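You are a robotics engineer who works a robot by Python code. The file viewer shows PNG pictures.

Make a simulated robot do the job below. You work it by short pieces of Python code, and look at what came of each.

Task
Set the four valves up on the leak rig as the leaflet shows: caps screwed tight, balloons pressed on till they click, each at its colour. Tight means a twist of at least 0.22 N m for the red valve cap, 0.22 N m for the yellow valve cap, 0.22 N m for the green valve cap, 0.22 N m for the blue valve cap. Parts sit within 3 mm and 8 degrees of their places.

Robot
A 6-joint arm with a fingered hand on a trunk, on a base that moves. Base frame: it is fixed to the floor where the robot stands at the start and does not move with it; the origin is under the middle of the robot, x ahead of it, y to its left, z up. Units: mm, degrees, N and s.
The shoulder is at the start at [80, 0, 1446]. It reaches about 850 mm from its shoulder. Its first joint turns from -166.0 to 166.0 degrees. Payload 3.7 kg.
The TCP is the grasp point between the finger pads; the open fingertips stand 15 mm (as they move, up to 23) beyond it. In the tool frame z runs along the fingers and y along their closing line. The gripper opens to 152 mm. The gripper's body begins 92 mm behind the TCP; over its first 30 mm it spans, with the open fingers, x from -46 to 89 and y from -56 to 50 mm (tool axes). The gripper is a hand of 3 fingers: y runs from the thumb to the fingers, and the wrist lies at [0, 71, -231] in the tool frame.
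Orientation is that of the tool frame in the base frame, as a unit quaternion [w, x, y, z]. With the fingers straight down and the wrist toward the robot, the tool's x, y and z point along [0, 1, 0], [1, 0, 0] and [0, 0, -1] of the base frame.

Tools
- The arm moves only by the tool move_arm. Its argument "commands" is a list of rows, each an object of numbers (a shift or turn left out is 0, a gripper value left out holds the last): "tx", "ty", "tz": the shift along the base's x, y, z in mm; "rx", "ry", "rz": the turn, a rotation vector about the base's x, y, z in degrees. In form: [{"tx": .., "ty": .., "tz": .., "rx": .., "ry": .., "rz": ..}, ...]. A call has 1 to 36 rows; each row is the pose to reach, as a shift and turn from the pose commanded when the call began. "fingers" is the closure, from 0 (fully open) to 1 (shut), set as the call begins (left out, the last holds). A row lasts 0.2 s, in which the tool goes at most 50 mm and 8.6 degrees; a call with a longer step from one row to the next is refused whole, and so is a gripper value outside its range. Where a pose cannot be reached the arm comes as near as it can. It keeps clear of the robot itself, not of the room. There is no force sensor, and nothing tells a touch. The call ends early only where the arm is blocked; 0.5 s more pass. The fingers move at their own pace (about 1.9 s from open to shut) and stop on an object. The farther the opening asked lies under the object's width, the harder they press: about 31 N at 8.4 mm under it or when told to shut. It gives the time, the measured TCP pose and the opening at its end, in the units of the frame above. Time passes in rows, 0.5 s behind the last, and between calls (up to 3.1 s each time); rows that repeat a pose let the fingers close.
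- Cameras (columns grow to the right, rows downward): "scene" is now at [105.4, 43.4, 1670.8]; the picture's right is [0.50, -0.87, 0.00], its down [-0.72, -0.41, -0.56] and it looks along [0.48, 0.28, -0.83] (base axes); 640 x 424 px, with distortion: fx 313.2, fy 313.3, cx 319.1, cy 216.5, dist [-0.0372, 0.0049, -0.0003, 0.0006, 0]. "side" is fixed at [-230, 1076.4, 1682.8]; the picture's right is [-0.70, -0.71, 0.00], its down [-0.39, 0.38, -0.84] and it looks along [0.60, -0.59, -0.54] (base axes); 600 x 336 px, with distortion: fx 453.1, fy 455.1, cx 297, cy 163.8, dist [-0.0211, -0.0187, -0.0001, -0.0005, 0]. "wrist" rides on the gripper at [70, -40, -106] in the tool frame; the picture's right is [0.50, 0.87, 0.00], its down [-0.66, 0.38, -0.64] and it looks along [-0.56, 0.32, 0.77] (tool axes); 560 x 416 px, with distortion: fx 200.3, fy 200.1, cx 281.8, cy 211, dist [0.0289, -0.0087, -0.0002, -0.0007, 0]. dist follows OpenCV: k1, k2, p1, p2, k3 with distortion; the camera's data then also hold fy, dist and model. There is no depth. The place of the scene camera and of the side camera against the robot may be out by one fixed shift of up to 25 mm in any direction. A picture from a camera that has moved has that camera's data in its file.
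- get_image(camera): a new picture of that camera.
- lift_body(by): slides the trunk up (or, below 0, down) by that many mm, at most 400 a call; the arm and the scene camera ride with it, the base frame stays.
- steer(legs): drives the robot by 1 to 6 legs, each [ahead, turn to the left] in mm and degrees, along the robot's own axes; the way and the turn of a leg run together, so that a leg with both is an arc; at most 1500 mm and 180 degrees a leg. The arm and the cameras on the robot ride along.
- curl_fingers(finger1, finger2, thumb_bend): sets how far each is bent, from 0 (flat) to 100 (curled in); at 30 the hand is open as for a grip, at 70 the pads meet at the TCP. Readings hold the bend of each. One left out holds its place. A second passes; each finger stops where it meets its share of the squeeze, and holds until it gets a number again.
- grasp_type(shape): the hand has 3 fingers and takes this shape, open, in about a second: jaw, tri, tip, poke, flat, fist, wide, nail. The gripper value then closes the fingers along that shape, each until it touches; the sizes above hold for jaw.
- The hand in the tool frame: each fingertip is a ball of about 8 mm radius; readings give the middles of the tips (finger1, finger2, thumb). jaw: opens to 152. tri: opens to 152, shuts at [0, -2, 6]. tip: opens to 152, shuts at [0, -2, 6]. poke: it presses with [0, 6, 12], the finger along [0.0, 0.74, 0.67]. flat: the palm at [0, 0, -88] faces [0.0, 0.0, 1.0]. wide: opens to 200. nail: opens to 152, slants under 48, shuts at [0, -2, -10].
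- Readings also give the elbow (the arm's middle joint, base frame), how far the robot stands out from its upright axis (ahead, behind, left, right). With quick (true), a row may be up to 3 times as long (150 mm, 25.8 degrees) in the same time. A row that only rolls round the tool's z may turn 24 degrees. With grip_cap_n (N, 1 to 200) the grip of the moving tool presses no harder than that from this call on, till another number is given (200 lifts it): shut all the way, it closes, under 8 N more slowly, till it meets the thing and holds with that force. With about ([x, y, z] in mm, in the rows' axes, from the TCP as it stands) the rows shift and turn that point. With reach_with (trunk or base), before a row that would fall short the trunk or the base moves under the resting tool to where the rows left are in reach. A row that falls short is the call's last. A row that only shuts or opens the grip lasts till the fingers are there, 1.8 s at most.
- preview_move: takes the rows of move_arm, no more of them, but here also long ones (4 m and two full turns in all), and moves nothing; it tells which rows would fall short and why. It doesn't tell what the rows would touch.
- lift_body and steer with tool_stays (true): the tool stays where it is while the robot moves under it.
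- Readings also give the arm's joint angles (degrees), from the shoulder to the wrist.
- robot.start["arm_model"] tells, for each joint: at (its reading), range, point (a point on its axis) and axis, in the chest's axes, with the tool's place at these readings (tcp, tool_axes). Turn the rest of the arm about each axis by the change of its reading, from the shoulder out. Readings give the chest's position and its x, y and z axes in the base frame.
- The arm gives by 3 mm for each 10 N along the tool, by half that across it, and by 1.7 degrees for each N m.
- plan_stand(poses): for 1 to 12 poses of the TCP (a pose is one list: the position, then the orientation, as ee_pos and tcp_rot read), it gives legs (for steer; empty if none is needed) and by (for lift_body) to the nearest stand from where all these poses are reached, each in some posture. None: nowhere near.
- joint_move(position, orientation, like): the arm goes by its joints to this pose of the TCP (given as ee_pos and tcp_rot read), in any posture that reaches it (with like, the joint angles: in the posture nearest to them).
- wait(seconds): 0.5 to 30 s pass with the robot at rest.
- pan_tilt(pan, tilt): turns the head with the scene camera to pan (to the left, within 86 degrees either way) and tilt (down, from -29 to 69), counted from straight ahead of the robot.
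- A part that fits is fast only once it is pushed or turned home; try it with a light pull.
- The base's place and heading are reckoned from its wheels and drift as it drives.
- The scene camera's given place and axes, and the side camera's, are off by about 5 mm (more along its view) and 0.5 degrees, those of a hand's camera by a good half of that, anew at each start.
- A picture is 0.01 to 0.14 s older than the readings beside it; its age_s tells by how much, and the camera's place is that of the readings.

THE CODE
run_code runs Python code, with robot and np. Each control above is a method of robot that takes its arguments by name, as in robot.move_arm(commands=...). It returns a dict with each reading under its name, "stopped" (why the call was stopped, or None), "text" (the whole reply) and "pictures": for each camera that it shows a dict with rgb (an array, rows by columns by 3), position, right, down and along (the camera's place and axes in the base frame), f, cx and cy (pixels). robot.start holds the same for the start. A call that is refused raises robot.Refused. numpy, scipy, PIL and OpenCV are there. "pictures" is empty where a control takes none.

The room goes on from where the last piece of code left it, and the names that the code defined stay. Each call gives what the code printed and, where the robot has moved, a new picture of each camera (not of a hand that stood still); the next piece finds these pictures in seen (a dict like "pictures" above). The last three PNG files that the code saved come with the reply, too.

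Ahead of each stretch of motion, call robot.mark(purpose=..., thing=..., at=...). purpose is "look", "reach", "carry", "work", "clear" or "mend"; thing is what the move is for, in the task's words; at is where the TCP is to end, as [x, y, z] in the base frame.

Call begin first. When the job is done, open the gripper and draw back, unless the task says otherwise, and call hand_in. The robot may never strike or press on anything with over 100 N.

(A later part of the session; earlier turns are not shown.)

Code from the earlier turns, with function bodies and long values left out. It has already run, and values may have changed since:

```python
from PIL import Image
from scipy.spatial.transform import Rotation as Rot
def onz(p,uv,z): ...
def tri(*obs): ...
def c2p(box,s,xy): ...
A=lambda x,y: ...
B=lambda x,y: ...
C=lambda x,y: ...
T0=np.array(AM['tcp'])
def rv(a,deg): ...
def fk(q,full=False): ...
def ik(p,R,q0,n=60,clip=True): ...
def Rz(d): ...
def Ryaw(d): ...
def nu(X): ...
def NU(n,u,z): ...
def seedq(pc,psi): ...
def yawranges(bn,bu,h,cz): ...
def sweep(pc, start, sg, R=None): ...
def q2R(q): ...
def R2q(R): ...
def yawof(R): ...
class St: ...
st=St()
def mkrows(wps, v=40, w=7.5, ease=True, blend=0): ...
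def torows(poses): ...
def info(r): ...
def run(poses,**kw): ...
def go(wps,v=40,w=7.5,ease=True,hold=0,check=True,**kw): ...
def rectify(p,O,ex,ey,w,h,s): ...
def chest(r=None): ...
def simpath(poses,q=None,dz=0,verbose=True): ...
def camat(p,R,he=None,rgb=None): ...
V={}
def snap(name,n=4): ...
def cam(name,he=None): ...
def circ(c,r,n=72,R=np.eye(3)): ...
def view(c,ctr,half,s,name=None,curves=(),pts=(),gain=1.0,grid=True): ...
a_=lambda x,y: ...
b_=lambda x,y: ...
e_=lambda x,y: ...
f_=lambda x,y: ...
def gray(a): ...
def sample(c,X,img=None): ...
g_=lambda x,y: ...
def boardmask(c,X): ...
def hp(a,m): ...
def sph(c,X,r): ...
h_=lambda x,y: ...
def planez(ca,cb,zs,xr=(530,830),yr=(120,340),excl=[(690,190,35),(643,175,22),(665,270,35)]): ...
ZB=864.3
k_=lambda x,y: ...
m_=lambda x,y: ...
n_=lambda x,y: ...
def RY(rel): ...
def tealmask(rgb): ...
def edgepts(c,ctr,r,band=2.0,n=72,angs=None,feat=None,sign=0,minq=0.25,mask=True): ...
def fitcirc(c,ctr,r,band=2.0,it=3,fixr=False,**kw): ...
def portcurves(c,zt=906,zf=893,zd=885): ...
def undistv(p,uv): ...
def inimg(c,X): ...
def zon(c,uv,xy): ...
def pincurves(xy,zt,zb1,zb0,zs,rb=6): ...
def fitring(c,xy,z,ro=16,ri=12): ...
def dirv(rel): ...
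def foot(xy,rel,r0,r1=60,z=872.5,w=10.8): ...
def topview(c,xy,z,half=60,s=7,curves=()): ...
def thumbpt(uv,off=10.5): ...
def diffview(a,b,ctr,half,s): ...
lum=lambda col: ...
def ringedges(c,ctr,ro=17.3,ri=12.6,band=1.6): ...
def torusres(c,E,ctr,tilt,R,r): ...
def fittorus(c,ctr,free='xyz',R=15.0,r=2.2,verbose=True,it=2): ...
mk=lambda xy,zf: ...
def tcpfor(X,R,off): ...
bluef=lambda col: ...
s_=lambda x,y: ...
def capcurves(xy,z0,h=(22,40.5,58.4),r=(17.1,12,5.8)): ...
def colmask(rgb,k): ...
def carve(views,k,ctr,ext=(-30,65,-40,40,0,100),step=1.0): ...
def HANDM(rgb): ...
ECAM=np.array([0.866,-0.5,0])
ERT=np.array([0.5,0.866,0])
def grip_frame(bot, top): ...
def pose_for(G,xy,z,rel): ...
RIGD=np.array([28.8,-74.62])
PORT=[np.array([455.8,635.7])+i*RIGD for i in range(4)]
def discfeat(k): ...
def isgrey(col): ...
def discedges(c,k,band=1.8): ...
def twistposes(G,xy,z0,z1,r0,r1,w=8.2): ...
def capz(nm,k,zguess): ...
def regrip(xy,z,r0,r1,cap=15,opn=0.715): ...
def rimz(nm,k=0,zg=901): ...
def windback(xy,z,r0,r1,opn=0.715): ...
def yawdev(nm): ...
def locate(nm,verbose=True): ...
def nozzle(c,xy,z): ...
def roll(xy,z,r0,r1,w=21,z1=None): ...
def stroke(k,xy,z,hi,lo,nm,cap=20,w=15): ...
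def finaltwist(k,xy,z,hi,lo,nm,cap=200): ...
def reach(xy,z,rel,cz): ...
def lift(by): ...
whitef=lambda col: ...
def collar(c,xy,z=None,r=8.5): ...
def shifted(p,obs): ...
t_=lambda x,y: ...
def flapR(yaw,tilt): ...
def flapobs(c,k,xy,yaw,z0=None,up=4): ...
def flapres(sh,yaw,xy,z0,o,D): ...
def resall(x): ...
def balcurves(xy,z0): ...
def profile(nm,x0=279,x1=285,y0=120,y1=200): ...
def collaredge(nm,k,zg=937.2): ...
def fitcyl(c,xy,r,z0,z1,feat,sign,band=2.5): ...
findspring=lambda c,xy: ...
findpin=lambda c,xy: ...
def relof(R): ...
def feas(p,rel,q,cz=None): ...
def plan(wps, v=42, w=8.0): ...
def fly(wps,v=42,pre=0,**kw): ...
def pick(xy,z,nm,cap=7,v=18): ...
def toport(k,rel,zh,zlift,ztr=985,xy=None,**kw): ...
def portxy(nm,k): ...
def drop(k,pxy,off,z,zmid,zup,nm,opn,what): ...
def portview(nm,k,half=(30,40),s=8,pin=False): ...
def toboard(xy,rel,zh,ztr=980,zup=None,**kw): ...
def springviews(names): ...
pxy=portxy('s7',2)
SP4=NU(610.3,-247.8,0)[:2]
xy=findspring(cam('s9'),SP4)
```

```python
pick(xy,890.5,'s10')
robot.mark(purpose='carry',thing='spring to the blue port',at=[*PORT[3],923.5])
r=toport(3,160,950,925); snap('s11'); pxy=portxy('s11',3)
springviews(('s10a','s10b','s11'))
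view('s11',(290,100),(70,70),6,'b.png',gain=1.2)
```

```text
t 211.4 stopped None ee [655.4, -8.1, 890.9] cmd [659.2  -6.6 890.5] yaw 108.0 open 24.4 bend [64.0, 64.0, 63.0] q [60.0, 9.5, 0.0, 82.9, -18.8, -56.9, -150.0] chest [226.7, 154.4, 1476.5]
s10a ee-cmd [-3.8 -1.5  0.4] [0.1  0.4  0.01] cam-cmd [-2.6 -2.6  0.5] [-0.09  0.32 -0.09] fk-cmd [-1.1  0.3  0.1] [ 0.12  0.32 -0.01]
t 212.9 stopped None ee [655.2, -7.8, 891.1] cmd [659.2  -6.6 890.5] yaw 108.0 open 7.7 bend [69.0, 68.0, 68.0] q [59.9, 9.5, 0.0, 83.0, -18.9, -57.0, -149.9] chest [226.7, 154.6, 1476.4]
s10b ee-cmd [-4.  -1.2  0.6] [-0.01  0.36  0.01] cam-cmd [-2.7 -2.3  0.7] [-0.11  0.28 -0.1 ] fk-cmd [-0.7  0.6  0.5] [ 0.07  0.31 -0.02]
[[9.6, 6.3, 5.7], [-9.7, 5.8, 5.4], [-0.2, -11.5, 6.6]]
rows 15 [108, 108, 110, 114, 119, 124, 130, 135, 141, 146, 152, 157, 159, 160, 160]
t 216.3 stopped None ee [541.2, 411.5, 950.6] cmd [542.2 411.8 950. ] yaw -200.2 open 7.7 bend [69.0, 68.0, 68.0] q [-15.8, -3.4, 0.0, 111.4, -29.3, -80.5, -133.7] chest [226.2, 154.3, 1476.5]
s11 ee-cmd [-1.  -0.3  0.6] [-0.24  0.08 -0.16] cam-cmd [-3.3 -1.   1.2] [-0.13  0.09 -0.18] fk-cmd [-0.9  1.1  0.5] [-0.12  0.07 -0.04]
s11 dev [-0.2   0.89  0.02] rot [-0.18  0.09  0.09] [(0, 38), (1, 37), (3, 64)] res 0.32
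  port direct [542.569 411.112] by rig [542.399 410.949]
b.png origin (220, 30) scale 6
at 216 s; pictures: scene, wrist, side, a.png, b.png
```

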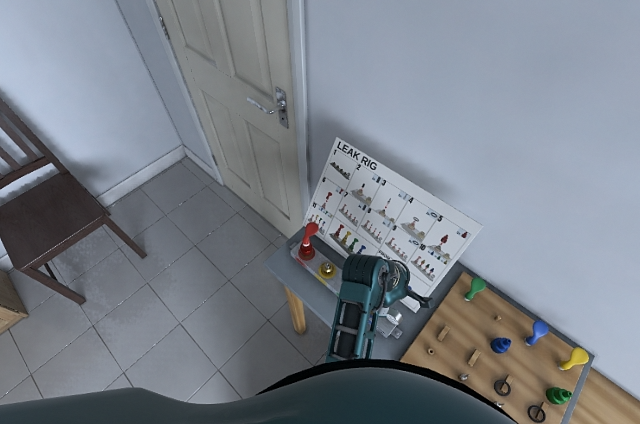

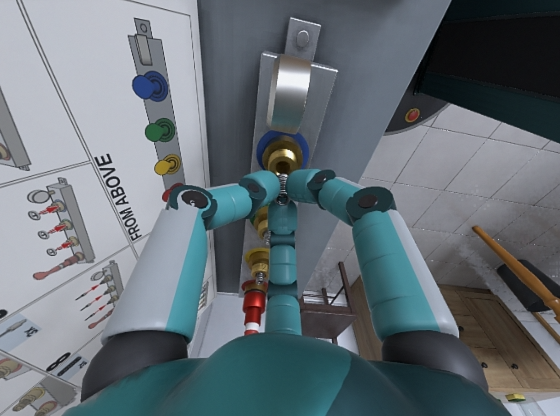

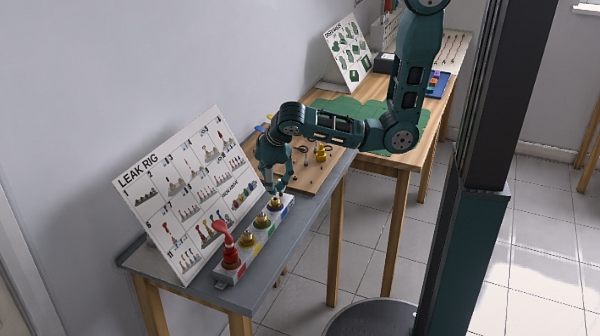

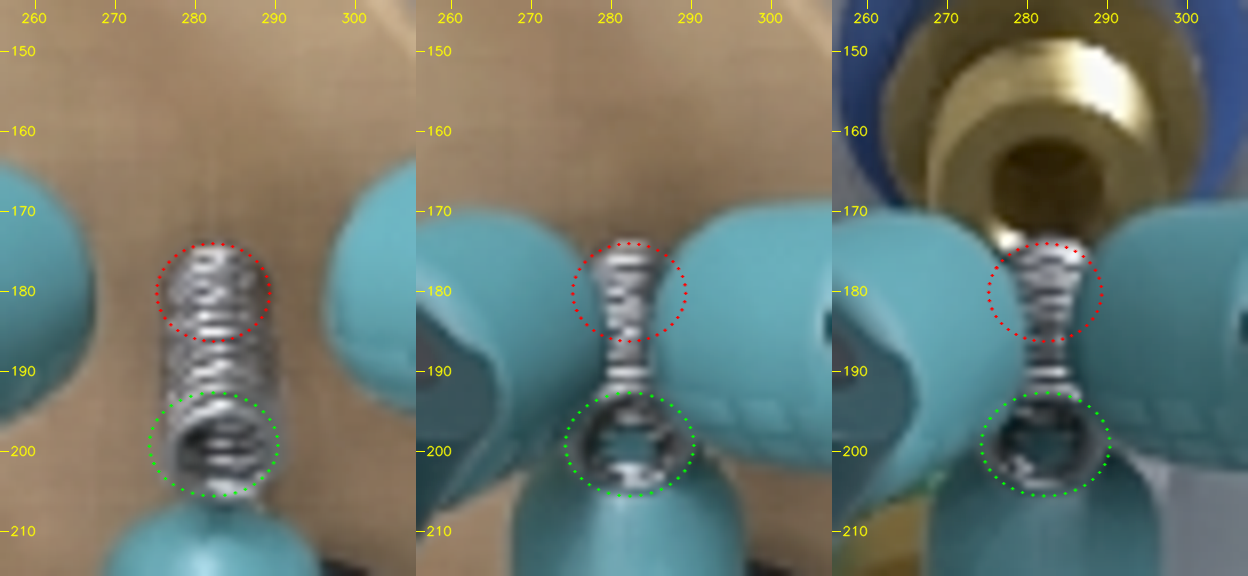

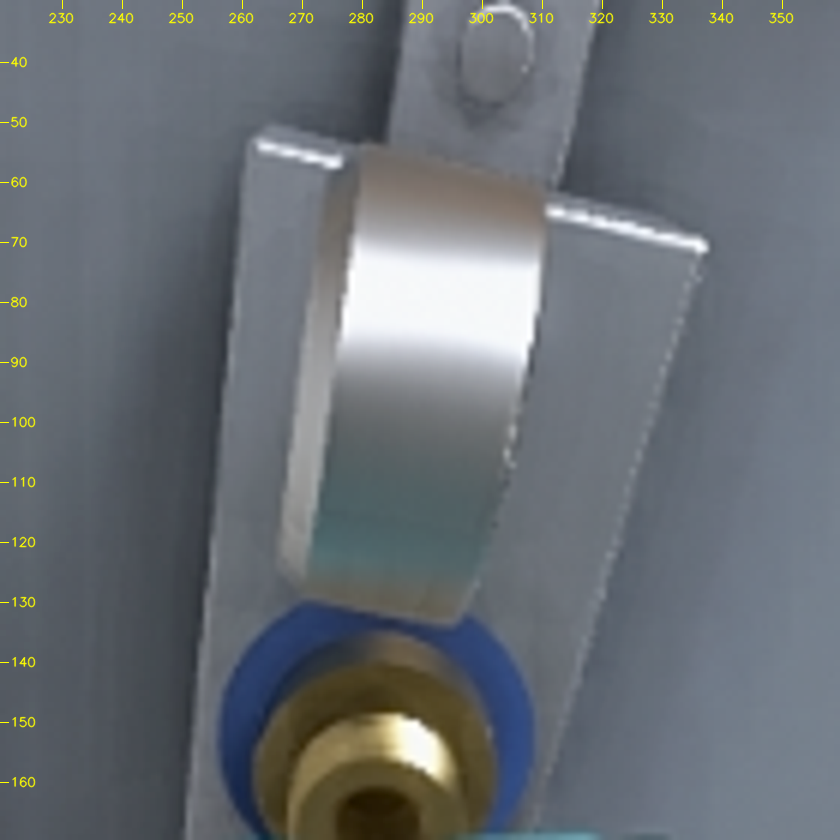

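```python
ok=drop(3,pxy,(0.2,0.1),923.5,939,962,'s12',0.84,'spring in the blue port')
Image.fromarray(np.hstack([portview('s12a',3),portview(list(V)[-1],3)])).save('a.png')
rigang=np.degrees(np.arctan2(RIGD[1],RIGD[0]));eu_=np.array([*RIGD,0])/80;en_=np.cross([0,0,1],eu_)
def gaugec(d,zc,r,n0,n1):
    Rg=np.c_[eu_,[0,0,1],en_];c0=np.array([*PORT[3],zc])+d*eu_
    return [circ(c0+n*en_,r,120,Rg) for n in (n0,n1)]
gc=gaugec(53,913,19,-3,16)
Image.fromarray(np.hstack([view(locate('s12a',False)[1],(292,100),(45,60),5,gain=1.2,curves=gc),view(locate('s11',False)[1],(292,100),(45,60),5,gain=1.2,curves=gc),view('s1',(455,280),(45,60),5,gain=1.2,curves=gc)])).save('b.png')
```

```text
t 217.8 stopped None ee [540.1, 409.8, 924.8] cmd [542.5 411.3 923.5] yaw -200.2 open 7.7 bend [69.0, 68.0, 68.0] q [-15.6, -4.1, 0.0, 106.4, -29.8, -75.5, -131.0] chest [226.5, 154.7, 1476.5]
s12a ee-cmd [-2.4 -1.5  1.3] [-0.16  0.16 -0.16] cam-cmd [-1.2 -1.4  2.2] [-0.11  0.03 -0.2 ] fk-cmd [-1.2  0.3  0.8] [-0.15  0.12 -0.06]
s12a dev [-0.28  0.65 -0.25] rot [-0.14  0.1   0.06] [(0, 34), (1, 39), (2, 38), (3, 38)] res 0.34
t 220.4 stopped None ee [540.6, 409.7, 963.0] cmd [542.5 411.3 962. ] yaw -200.2 open 24.1 bend [64.0, 64.0, 63.0] q [-15.6, -3.3, 0.0, 114.0, -29.1, -82.9, -135.1] chest [226.5, 154.7, 1476.5]
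s12b ee-cmd [-1.9 -1.6  1. ] [-0.16  0.16 -0.16] cam-cmd [-3.  -1.2  1. ] [-0.1   0.02 -0.15] fk-cmd [-1.9 -0.9  0.7] [-0.19  0.11 -0.21]
at 220 s; pictures: scene, wrist, side, a.png, b.png
```

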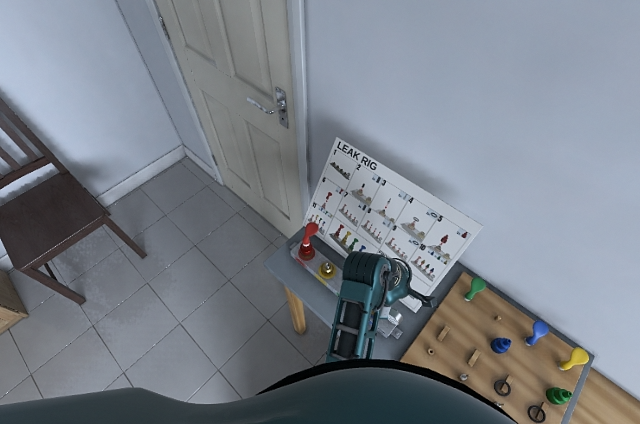

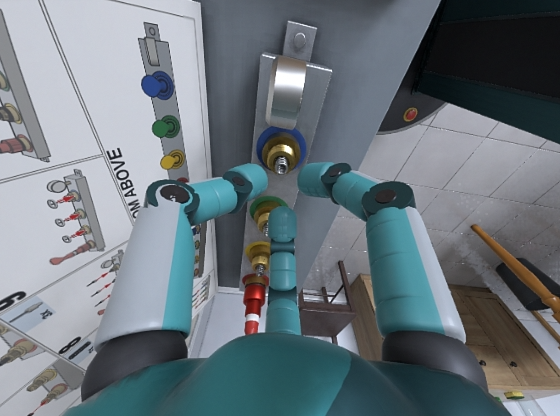

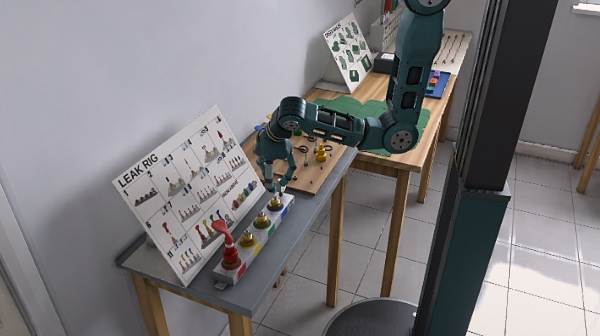

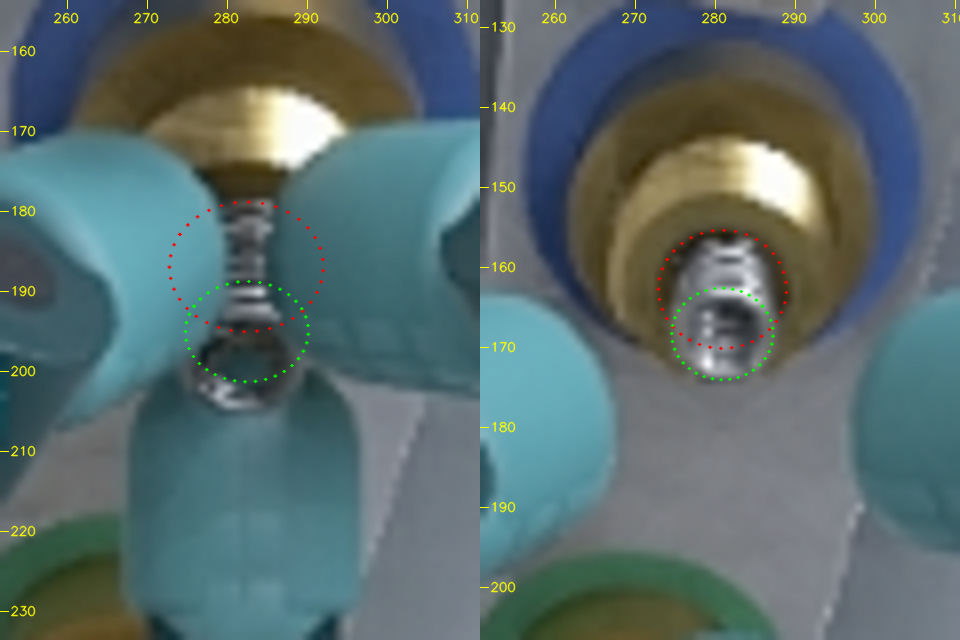

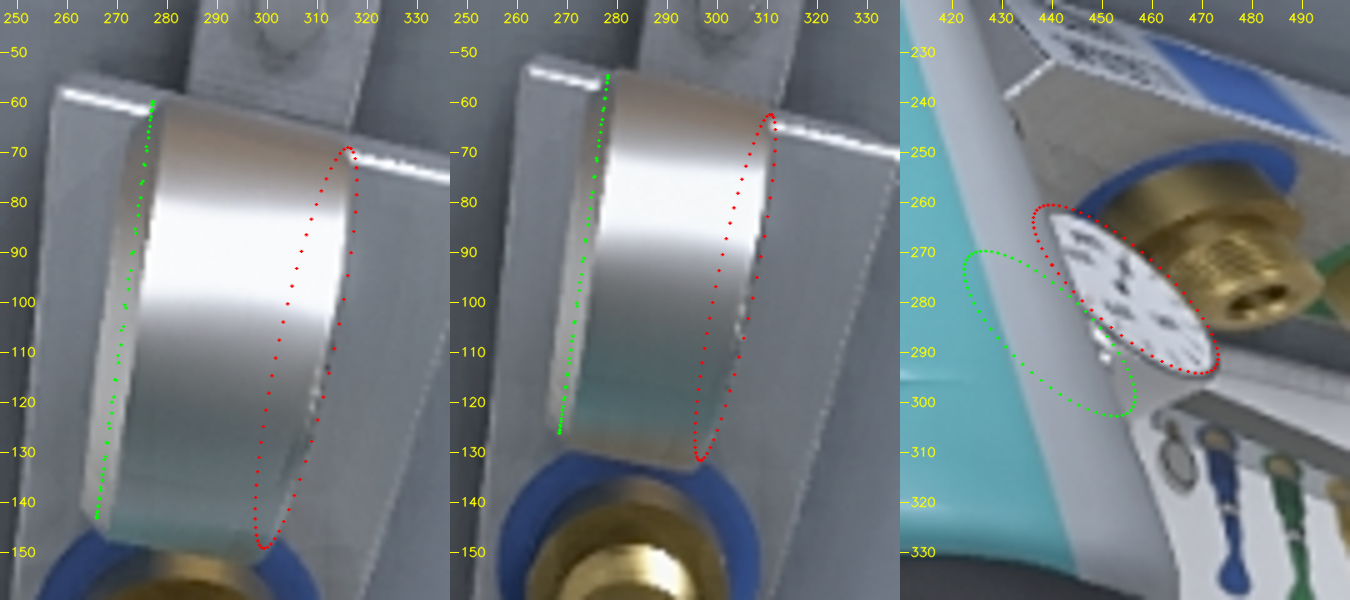

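```python
P2=NU(665.6,-75,0)[:2]
robot.mark(purpose='reach',thing='pin for the yellow valve',at=[*P2,886.5])
r=toboard(P2,130,922); snap('m1'); xy=findpin(cam('m1'),P2)
view('m1',(282,175),(30,30),8,'a.png',curves=pincurves(xy,908,885,875,874,5.5))
```

```text
rows 10 [159, 157, 151, 146, 140, 135, 132, 130, 130, 130]
t 222.9 stopped None ee [644.1, 174.7, 923.4] cmd [646.4 175.5 922. ] yaw 129.8 open 24.1 bend [64.0, 64.0, 63.0] q [32.7, -1.7, 0.0, 103.4, -20.4, -67.1, -147.7] chest [226.6, 154.8, 1476.5]
m1 ee-cmd [-2.3 -0.8  1.4] [ 0.16 -0.04 -0.18] cam-cmd [-1.7 -1.2  0.7] [ 0.06 -0.12 -0.11] fk-cmd [-0.8  0.6  0.4] [ 0.13 -0.03 -0.06]
  cyl [648.06 175.17] r 5.55 53 res 0.14
a.png origin (252, 145) scale 8
at 223 s; pictures: scene, wrist, side, a.png
```

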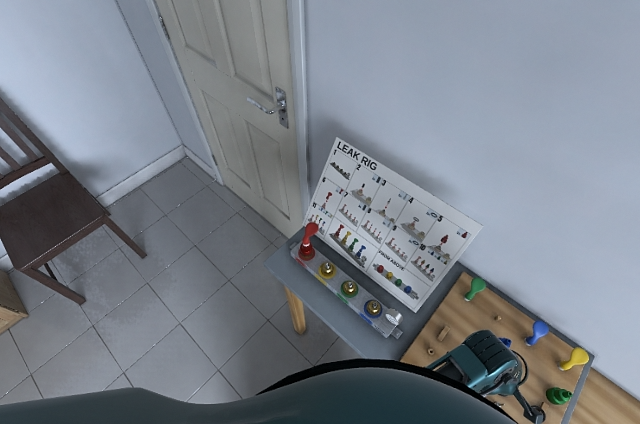

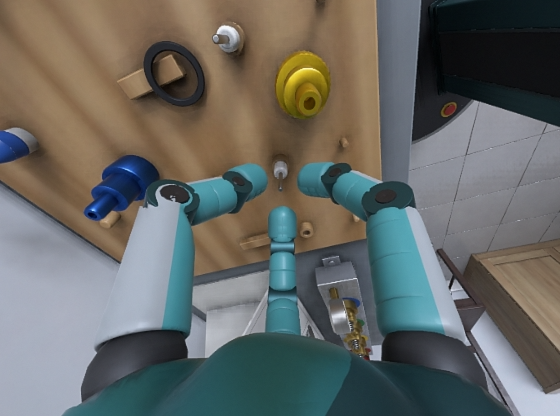

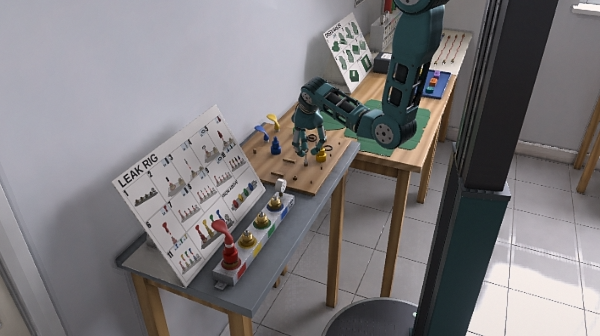

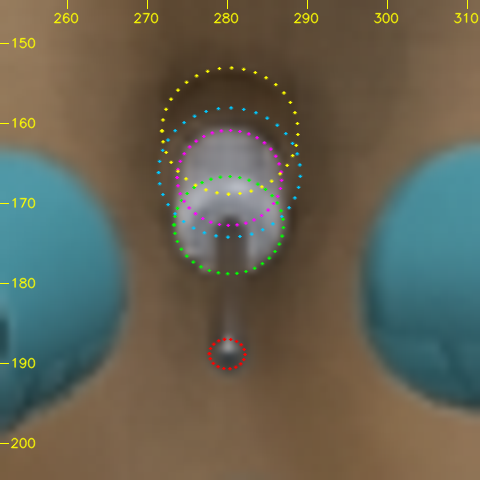

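```python
def pinviews(names): Image.fromarray(np.hstack([view(n,(282,195),(24,36),8,gain=1.4,curves=[circ(V[n]['p']-[0,0,11.5],5.5),circ(V[n]['p']-[0,0,1.5],5.5),circ(V[n]['p']+[0,0,21.5],1.6,36)]) for n in names])).save('a.png')
pick(xy,886.5,'m2')
robot.mark(purpose='carry',thing='pin into the yellow port spring',at=[*PORT[1],929])
r=toport(1,180,955,915,xy=PORT[1]+[0.8,0.3]); snap('m3'); pxy=portxy('m3',1)
pinviews(('m2a','m2b','m3'))
```

```text
t 223.9 stopped None ee [644.5, 173.7, 888.1] cmd [648.1 175.2 886.5] yaw 129.8 open 24.1 bend [64.0, 64.0, 63.0] q [32.8, -1.5, 0.0, 95.7, -21.7, -60.2, -144.9] chest [226.5, 154.6, 1476.5]
m2a ee-cmd [-3.6 -1.5  1.6] [ 0.1   0.06 -0.18] cam-cmd [-3.5 -0.9  1.1] [-0.06  0.15 -0.15] fk-cmd [-1.6  0.1  1.3] [ 0.05  0.13 -0.03]
t 225.2 stopped None ee [644.7, 174.1, 887.9] cmd [648.1 175.2 886.5] yaw 129.8 open 6.6 bend [69.0, 68.0, 68.0] q [32.8, -1.5, 0.0, 95.7, -21.7, -60.1, -144.9] chest [227.6, 154.3, 1477.2]
m2b ee-cmd [-3.4 -1.1  1.4] [ 0.1   0.06 -0.18] cam-cmd [-3.4 -0.4  1. ] [-0.01  0.13 -0.15] fk-cmd [-1.2  0.2  2.1] [0.05 0.04 0.  ]
[[9.8, 5.9, 6.2], [-10.4, 5.9, 7.1], [0.3, -12.3, 6.0]]
rows 15 [130, 130, 133, 136, 140, 146, 151, 156, 161, 167, 172, 177, 179, 180, 180]
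t 228.7 stopped None ee [482.6, 560.5, 956.1] cmd [485.4 561.4 955. ] yaw -180.0 open 6.1 bend [69.0, 68.0, 68.0] q [-35.5, 10.3, 0.0, 96.0, -29.2, -78.7, -133.2] chest [227.8, 153.9, 1476.0]
m3 ee-cmd [-2.8 -0.9  1.1] [ 0.09 -0.06 -0.01] cam-cmd [-2.3 -1.   0.8] [ 0.05 -0.01  0.01] fk-cmd [-2.1  0.2  0.6] [-0.02  0.03  0.14]
m3 dev [-1.49 -0.28  0.31] rot [ 0.07 -0.04  0.2 ] [(0, 11), (1, 87), (2, 120)] res 0.3
  port direct [486.192 561.168] by rig [486.093 561.363]
at 229 s; pictures: scene, wrist, side, a.png
```

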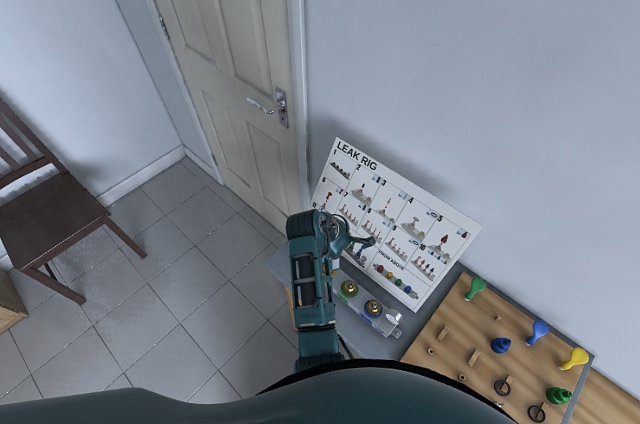

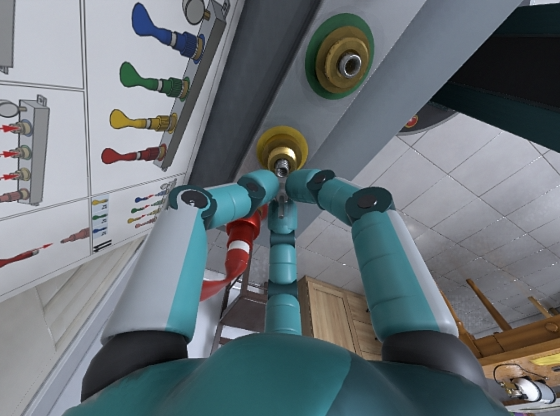

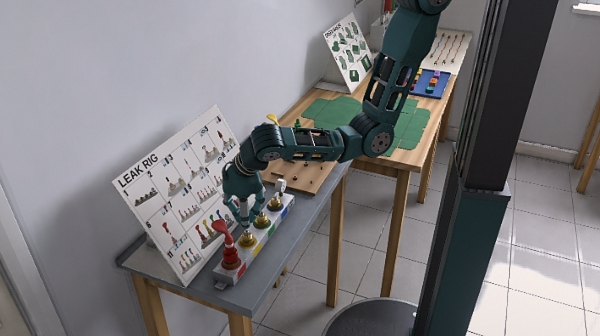

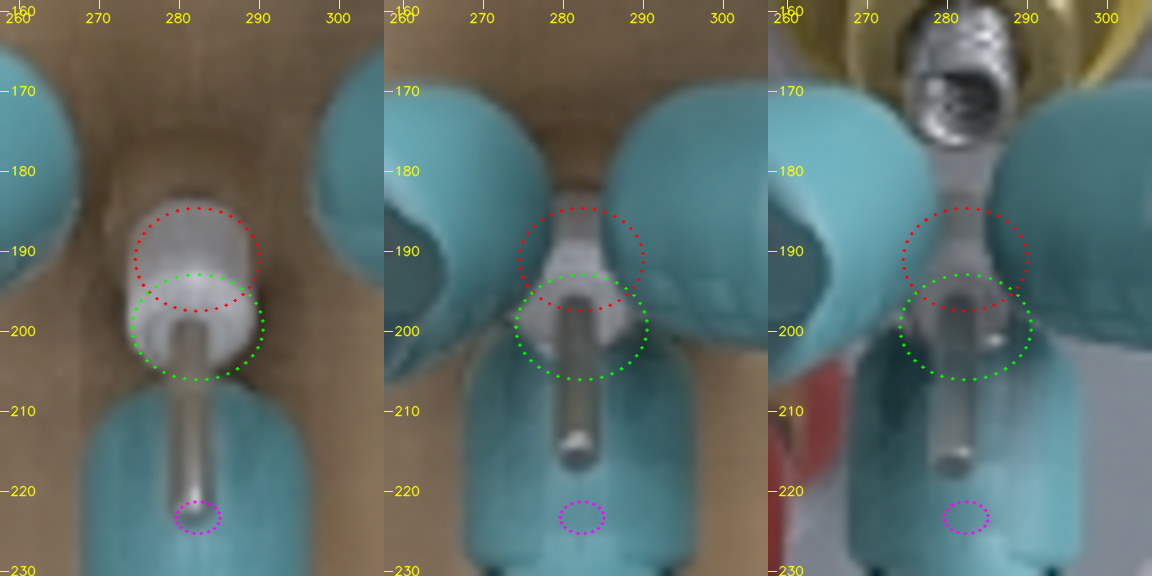

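```python
print(ECAM,ERT,relof(st.R))
pinviews(['m3'])
```

```text
[ 0.866 -0.5    0.   ] [0.5   0.866 0.   ] 180.0
at 229 s; pictures: a.png
```

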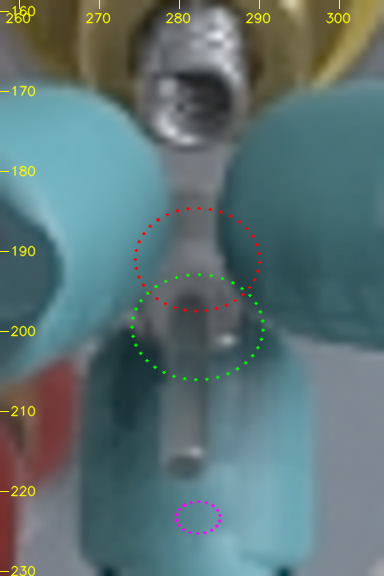

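```python
Gp=grip_frame(1.2*ECAM-0.4*ERT+np.array([0,0,11.5]),5.3*ECAM-0.9*ERT+np.array([0,0,-21.5]))
w=[pose_for(Gp,pxy,931,180),pose_for(Gp,pxy,917.7,180)]
for p,R in w: print(p.round(1),(R@(5.3*ECAM-0.9*ERT+np.array([0,0,-21.5]))+p).round(1))
poses=mkrows(w,[10,6],w=4); simpath(poses)
robot.mark(purpose='carry',thing='pin into the spring of the yellow port',at=[float(a) for a in w[-1][0]])
go(w,v=[10,6],w=4); snap('m4a',3); x,c=locate('m4a')
Image.fromarray(portview('m4a',1,pin=True)).save('a.png')
```

```text
[483.8 562.3 942.3] [486.2 561.2 964.3]
[483.8 562.3 929. ] [486.2 561.2 951. ]
bad [] min [ -40.   11.    0.   88.  -38.  -78. -132.] max [ -37.   11.    0.   94.  -32.  -75. -127.] end [ -40.   11.    0.   88.  -38.  -75. -127.]
t 230.2 stopped None ee [481.5, 561.5, 931.3] cmd [483.8 562.3 929. ] yaw -180.1 open 6.1 bend [69.0, 68.0, 68.0] q [-39.9, 11.1, 0.0, 87.9, -38.1, -75.6, -127.4] chest [227.6, 153.9, 1476.0]
m4a ee-cmd [-2.3 -0.8  2.3] [ 0.14  0.18 -0.14] cam-cmd [-2.9 -1.1  2.6] [ 0.15  0.07 -0.03] fk-cmd [-0.9  0.5  1.4] [ 0.11  0.16 -0.05]
m4a dev [-0.69  0.29  0.93] rot [0.14 0.13 0.15] [(0, 48), (1, 59), (2, 120)] res 0.33
at 230 s; pictures: scene, wrist, side, a.png
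```

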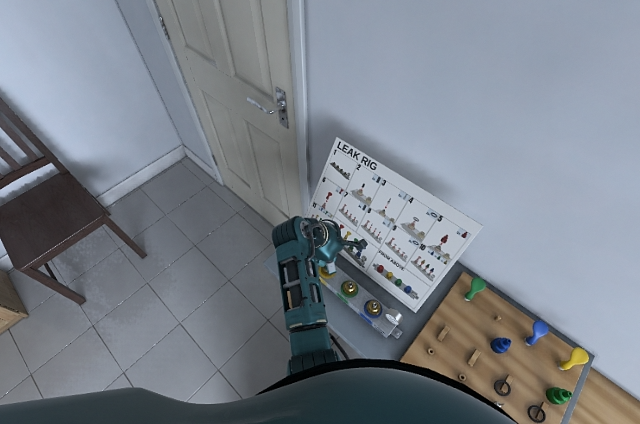

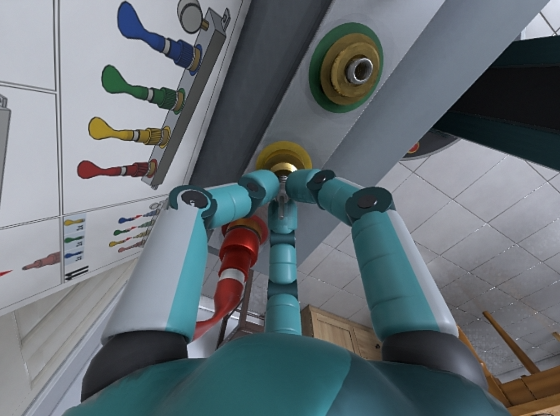

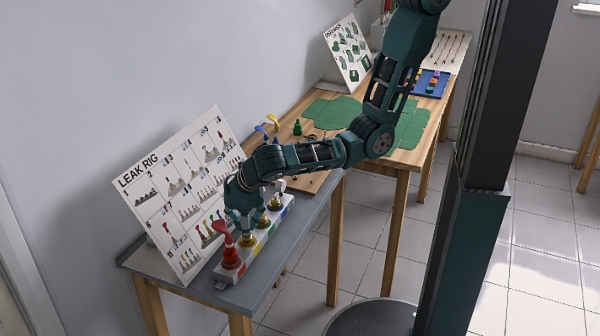

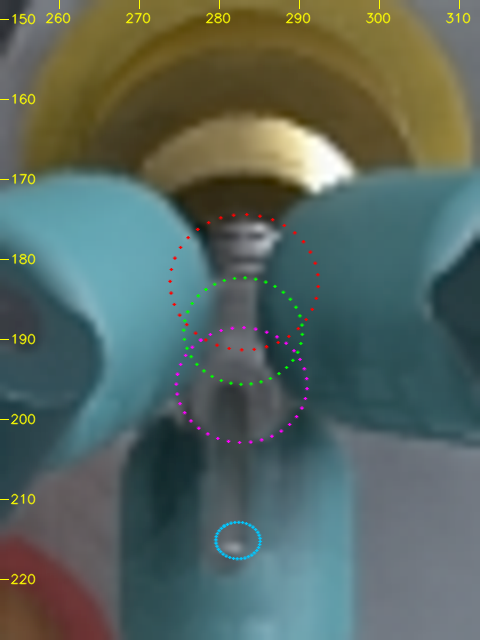

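```python
t=np.array([*pxy,0.])
robot.mark(purpose='clear',thing='pin in the yellow port',at=[float(pxy[0]),float(pxy[1]),978.])
p0,R0=st.p.copy(),st.R.copy()
poses=[(p0,R0)]*3+mkrows([(p0+[0,0,22],R0),(np.array([*pxy,978.]),RY(180))],v=20,w=5)
run(poses,fingers=0.84); snap('m4b',3)
Image.fromarray(portview('m4b',1,pin=True)).save('a.png')
```

```text
t 232.9 stopped None ee [483.1, 560.1, 979.0] cmd [486.2 561.2 978. ] yaw -180.0 open 24.4 bend [64.0, 64.0, 64.0] q [-35.3, 11.2, 0.0, 99.8, -28.8, -82.9, -135.7] chest [228.0, 154.2, 1475.9]
m4b ee-cmd [-3.1 -1.1  1. ] [-0.19  0.13 -0.01] cam-cmd [-3.4 -2.2  0.5] [-0.2   0.08 -0.  ] fk-cmd [-1.4  0.2  0.2] [  -9.49    3.26 -158.07]
at 233 s; pictures: scene, wrist, side, a.png
```

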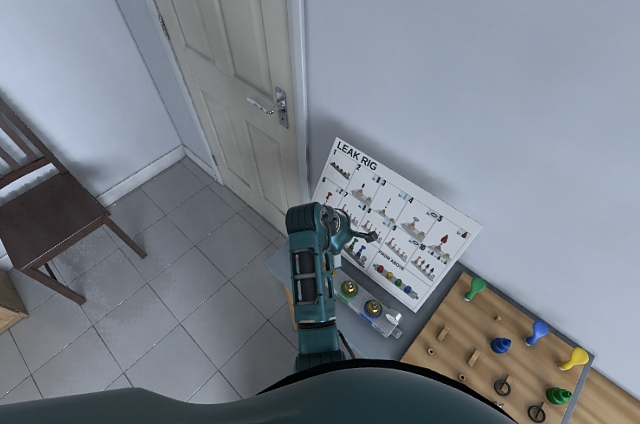

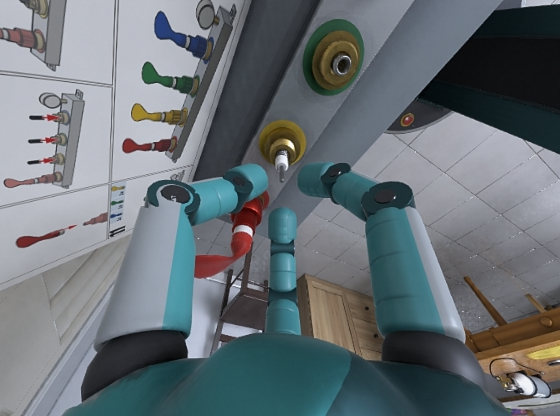

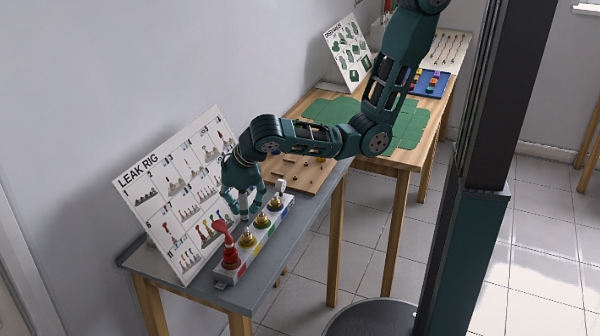

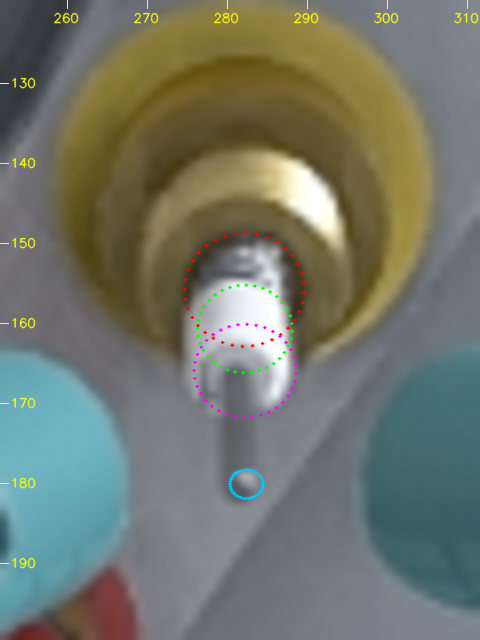

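```python
print(robot.start['arm_model'].keys() if isinstance(robot.start['arm_model'],dict) else robot.start['arm_model'])
import types
used=set()
def names(co):
    s=set(co.co_names)
    for c_ in co.co_consts:
        if isinstance(c_,types.CodeType): s|=names(c_)
    return s
for k_,v_ in list(globals().items()):
    if isinstance(v_,types.FunctionType) and v_.__globals__ is globals():
        used|={n for n in names(v_.__code__) if n in globals() and not callable(globals()[n]) and not isinstance(globals()[n],types.ModuleType)}
print(sorted(used))
```

```text
dict_keys(['at', 'range', 'point', 'axis', 'slides', 'tcp', 'tool_axes'])
['BAL', 'BH', 'BP', 'ECAM', 'ERT', 'G0', 'HE', 'HE0R', 'HE0t', 'IDX', 'J0', 'JA', 'JP', 'JR', 'OBS', 'PORT', 'R', 'R0', 'RD', 'T', 'T0', 'V', 'W0', 'ZB', 'ZD', 'ZT', 'ct', 'en_', 'eu_', 'p', 'pts', 'rel', 'robot', 'st', 'th', 'x']
at 233 s; pictures: none, as the robot has not moved
```

```python
am=robot.start['arm_model']; print(am['tool_axes'],am['tcp'],T0)
ta=am['tool_axes']
A_=np.array([ta[k] for k in 'xyz'],float) if isinstance(ta,dict) else np.array(ta,float)
cp_,cR_=chest()
for cand in (A_.T,A_):
    R0=Rot.from_matrix(cand).as_matrix()
    xf_,Rf_=fk(np.array(st.last['joint angles']))
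    e_=np.degrees(Rot.from_matrix(cR_@Rf_@st.R.T).as_rotvec()); print(e_.round(2))
    if np.linalg.norm(e_)<1: break
R0_KEEP=R0.copy()
for k_,v_ in list(globals().items()):
    if isinstance(v_,types.FunctionType) and v_.__globals__ is globals():
        u_={n for n in names(v_.__code__) if n in ('R','T','W0','ct','p','pts','rel','x','HE','OBS','RD')}
        if u_ and k_ not in ('go','run'): print(k_,u_)
```

```text
[[-0.0001, 1.0, -0.0001], [1.0, 0.0001, 0.0001], [0.0001, -0.0001, -1.0]] [528.6, -92.6, -523.5] [ 528.6  -92.6 -523.5]
[-0.19  0.06  0.06]
ray {'T'}
proj {'T'}
ik {'T'}
Ryaw {'RD'}
yawranges {'pts'}
mkrows {'p', 'T', 'R'}
torows {'p', 'T', 'R'}
simpath {'T'}
info {'p'}
camat {'W0', 'T', 'HE'}
snap {'p', 'T', 'R'}
circ {'T'}
fitcirc {'x'}
thumbpt {'ct'}
torusres {'T'}
fittorus {'x'}
carve {'T'}
discedges {'T'}
locate {'x', 'T'}
regrip {'p', 'R'}
rimz {'T'}
yawdev {'T'}
stroke {'p', 'rel', 'R'}
finaltwist {'p', 'rel', 'R'}
lift {'p'}
shifted {'x'}
resall {'OBS'}
collaredge {'T'}
fitcyl {'x'}
feas {'T'}
plan {'R'}
fly {'p', 'R'}
pick {'p', 'R'}
toport {'p', 'R'}
drop {'p', 'R'}
toboard {'p', 'R'}
at 233 s; pictures: none, as the robot has not moved
```

```python
pxy3=NU(665.5,-162,0)[:2]
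robot.mark(purpose='reach',thing='pin for the green port',at=[float(pxy3[0]),float(pxy3[1]),886.5])
toboard(pxy3,122,922); snap('n1')
f=findpin(cam('n1'),pxy3); print(f, nu([*f[0][:2],0]) if hasattr(f[0],'__len__') else None)
```

```text
rows 15 [179, 176, 171, 165, 160, 155, 149, 144, 139, 134, 128, 125, 122, 122, 122]
t 236.3 stopped None ee [676.8, 93.0, 921.6] cmd [678.4  94.5 922. ] yaw 121.6 open 24.5 bend [64.0, 64.0, 64.0] q [45.6, 5.7, 0.0, 94.8, -17.6, -64.6, -152.2] chest [228.0, 154.1, 1476.0]
n1 ee-cmd [-1.6 -1.5 -0.4] [ 0.2   0.1  -0.38] cam-cmd [-2.8 -2.3  0.7] [ 0.14  0.12 -0.29] fk-cmd [-0.7  0.2  0.2] [ 0.18  0.12 -0.17]
  cyl [679.48  94.02] r 5.35 52 res 0.06
[679.481  94.017] None
at 236 s; pictures: scene, wrist, side
```

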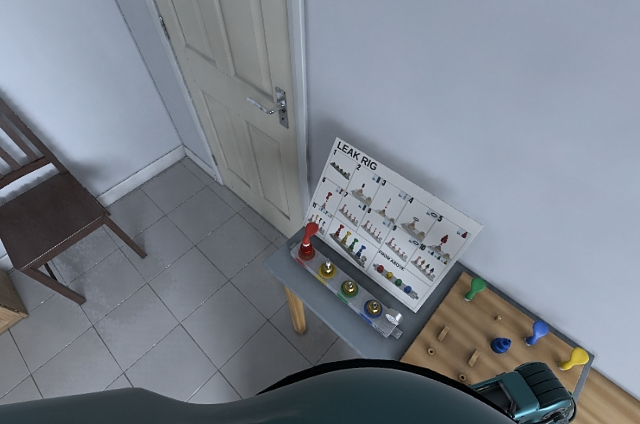

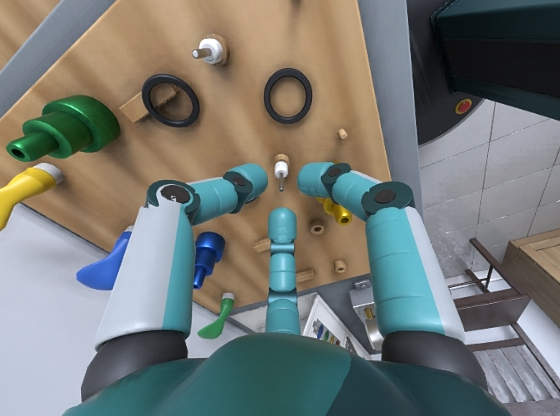

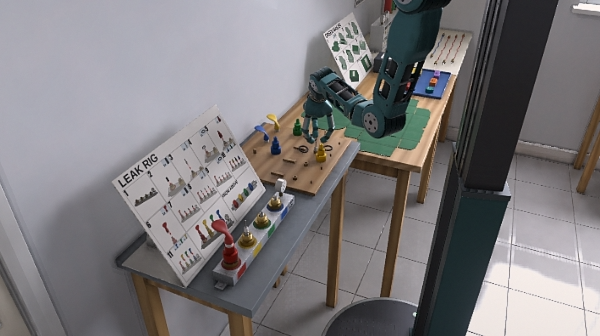

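```python
xy3=np.array(f[:2])+0.5*(st.R@ECAM)[:2]
go([([*xy3,886.5],st.R)],v=18); snap('n2a',3)
f2=findpin(cam('n2a'),xy3); d_=np.array([*f2[:2],0])-np.array([*st.p[:2],0]); print('off cam/right',(d_@st.R@ECAM).round(2),(d_@st.R@ERT).round(2))
pinviews(['n2a'])
```

```text
t 237.2 stopped None ee [677.1, 91.7, 888.1] cmd [679.4  93.5 886.5] yaw 121.6 open 24.5 bend [64.0, 64.0, 64.0] q [45.7, 6.1, 0.0, 86.7, -18.9, -57.3, -149.5] chest [228.2, 154.0, 1476.0]
n2a ee-cmd [-2.3 -1.8  1.6] [ 0.31  0.16 -0.38] cam-cmd [-2.  -2.3  0.7] [ 0.22  0.21 -0.34] fk-cmd [-0.3  0.3  0.7] [ 0.2   0.15 -0.22]
  cyl [678.74  93.59] r 5.50 52 res 0.10
off cam/right 0.0 0.68
at 237 s; pictures: scene, wrist, side, a.png
```

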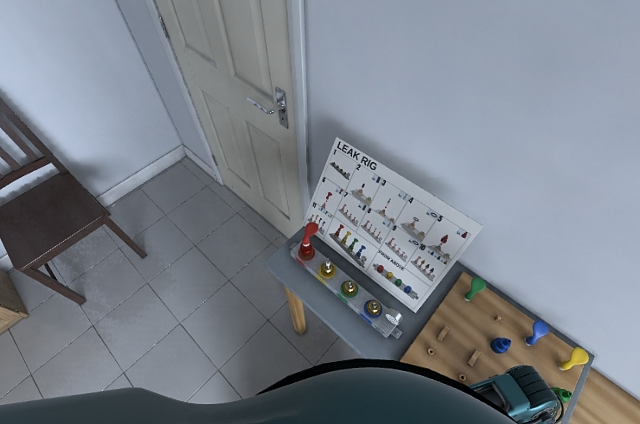

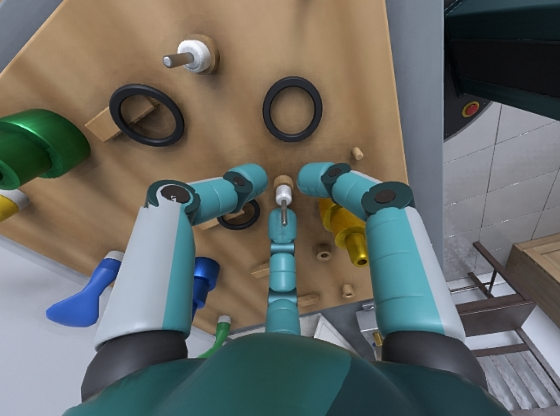

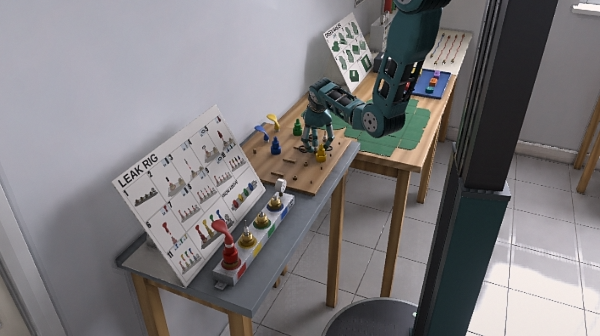

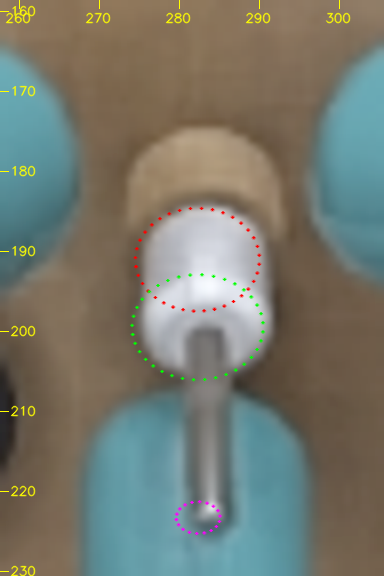

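```python
q_=st.p+st.R@(0.2*ECAM+0.6*ERT)
r=run([(q_,st.R)]*2,fingers=1.0,grip_cap_n=7); snap('n2b',3); print(r['fingertips'])
pinviews(['n2a','n2b'])
```

```text
t 238.6 stopped None ee [675.5, 91.4, 887.3] cmd [678.8  93.4 886.5] yaw 121.6 open 7.3 bend [69.0, 67.0, 68.0] q [45.8, 5.8, 0.0, 86.9, -18.8, -57.2, -149.6] chest [228.1, 154.2, 1475.9]
n2b ee-cmd [-3.3 -2.   0.8] [ 0.2   0.1  -0.38] cam-cmd [-4.6 -1.3 -1.3] [ 0.16  0.14 -0.17] fk-cmd [-1.6  0.4 -0.3] [ 0.24  0.17 -0.21]
[[8.7, 5.1, 5.8], [-12.2, 6.8, 5.8], [0.5, -12.0, 6.0]]
at 239 s; pictures: scene, wrist, side, a.png
```

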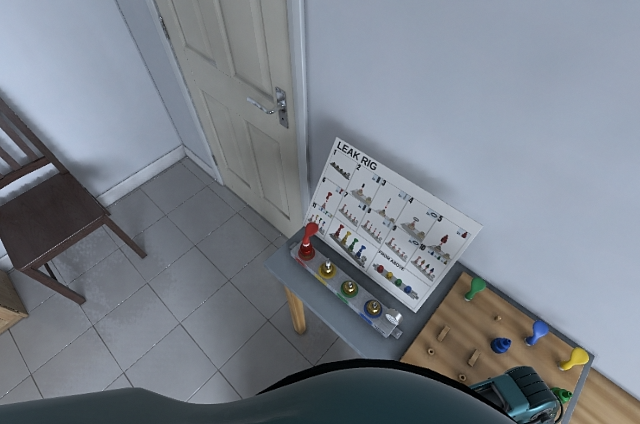

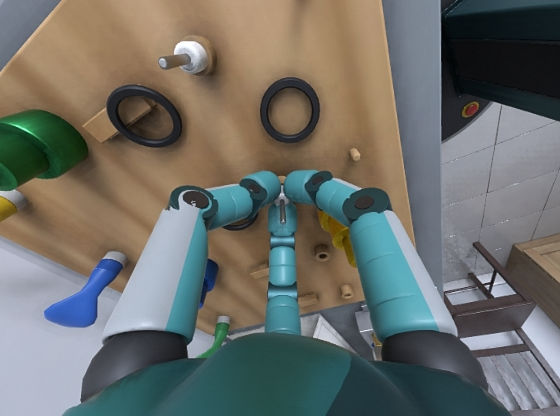

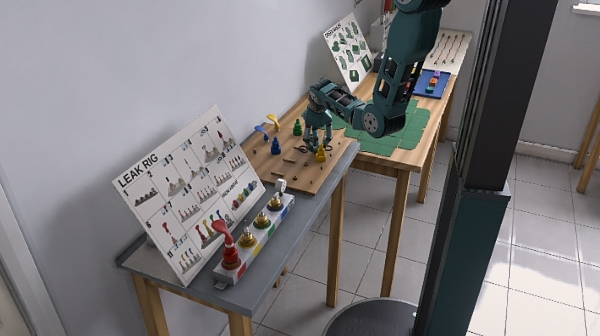

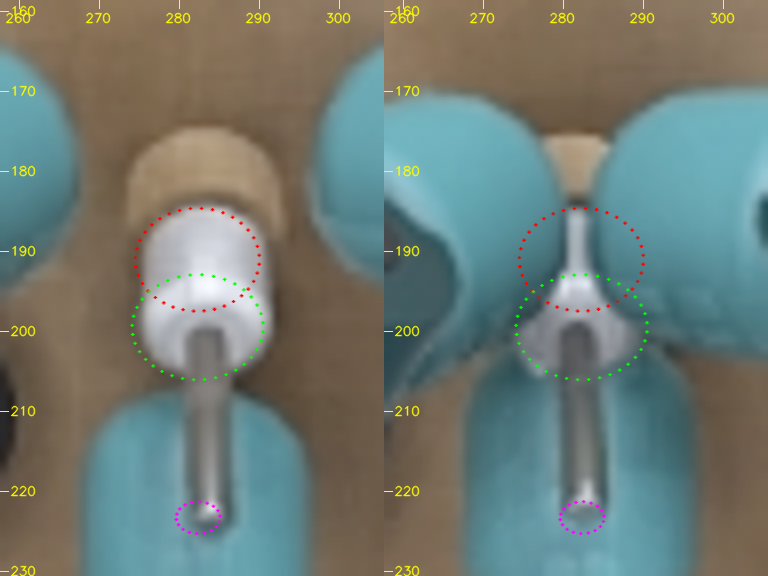

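```python
robot.mark(purpose='carry',thing='pin into the spring of the green port',at=[float(PORT[2][0]),float(PORT[2][1]),929.])
toport(2,135,955,945); snap('n3'); pxy=portxy('n3',2); pinviews(['n3'])
```

```text
rows 16 [122, 122, 122, 122, 123, 125, 126, 127, 129, 130, 131, 133, 134, 135, 135, 135]
t 242.3 stopped None ee [510.5, 483.9, 957.2] cmd [513.4 486.5 955. ] yaw 135.0 open 7.4 bend [70.0, 67.0, 68.0] q [-29.9, 8.9, 0.0, 97.9, -41.0, -101.2, -102.7] chest [227.8, 153.9, 1476.0]
n3 ee-cmd [-2.9 -2.6  2.2] [ 0.16 -0.03 -0.03] cam-cmd [-2.2 -2.9  0.3] [-0.01 -0.14  0.05] fk-cmd [-1.8  0.1  0.8] [ 0.05 -0.14  0.08]
n3 dev [-0.41  0.36  0.21] rot [ 0.08 -0.08  0.22] [(0, 42), (1, 16), (2, 87), (3, 94)] res 0.3
  port direct [513.654 485.847] by rig [513.811 486.104]
at 242 s; pictures: scene, wrist, side, a.png
```

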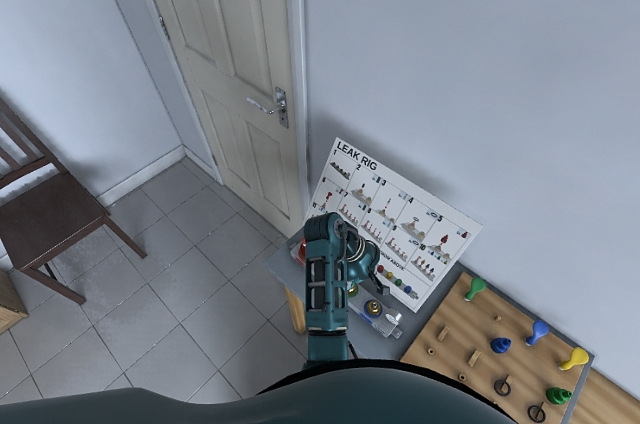

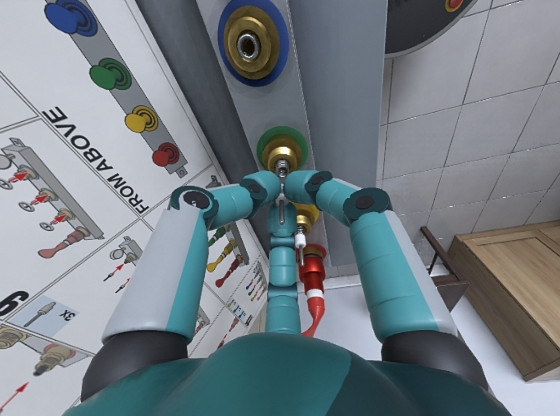

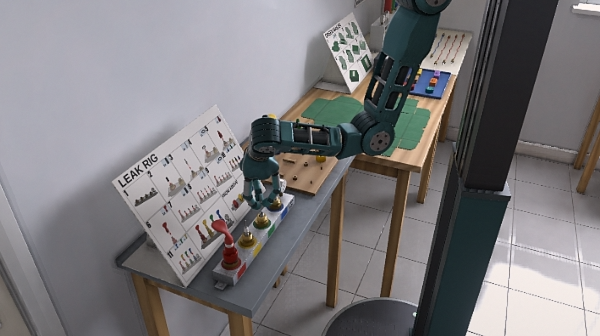

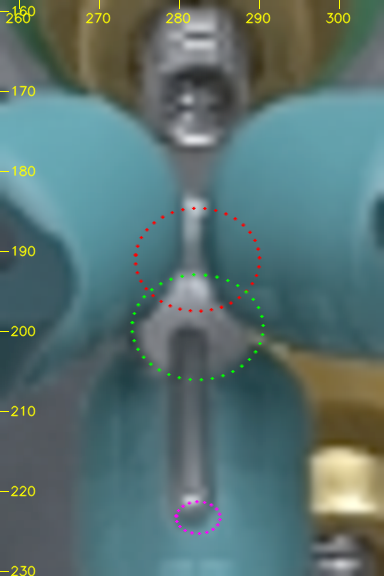

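```python
ok=drop(2,pxy,(0.1,-0.4),929,942,978,'n4',0.84,'pin in the green port')
Image.fromarray(np.hstack([portview('n4a',2,pin=True),portview('n4b',2,pin=True)])).save('a.png')
```

```text
t 243.8 stopped None ee [511.2, 484.6, 931.1] cmd [513.2 485.9 929. ] yaw 135.0 open 7.4 bend [69.0, 68.0, 68.0] q [-29.8, 8.3, 0.0, 93.0, -40.4, -96.9, -99.1] chest [227.6, 153.7, 1476.0]
n4a ee-cmd [-2.  -1.3  2.1] [ 0.22 -0.13 -0.03] cam-cmd [-3.2 -1.8  0.8] [ 0.1  -0.12 -0.04] fk-cmd [-1.2  0.1  0.7] [ 0.12 -0.17  0.09]
n4a dev [-0.2   0.12  0.36] rot [ 0.17 -0.12  0.22] [(0, 42), (1, 46), (2, 65), (3, 90)] res 0.36
t 246.4 stopped None ee [510.2, 484.1, 979.0] cmd [513.2 485.9 978. ] yaw 135.0 open 25.0 bend [64.0, 64.0, 63.0] q [-29.9, 9.5, 0.0, 102.1, -41.7, -104.7, -105.9] chest [228.0, 154.2, 1475.9]
n4b ee-cmd [-3.  -1.8  1. ] [ 0.22 -0.13 -0.03] cam-cmd [-3.7 -1.2  0.7] [ 0.04 -0.16 -0.05] fk-cmd [-1.8  0.2  0.3] [ 0.16 -0.18  0.11]
at 246 s; pictures: scene, wrist, side, a.png
```

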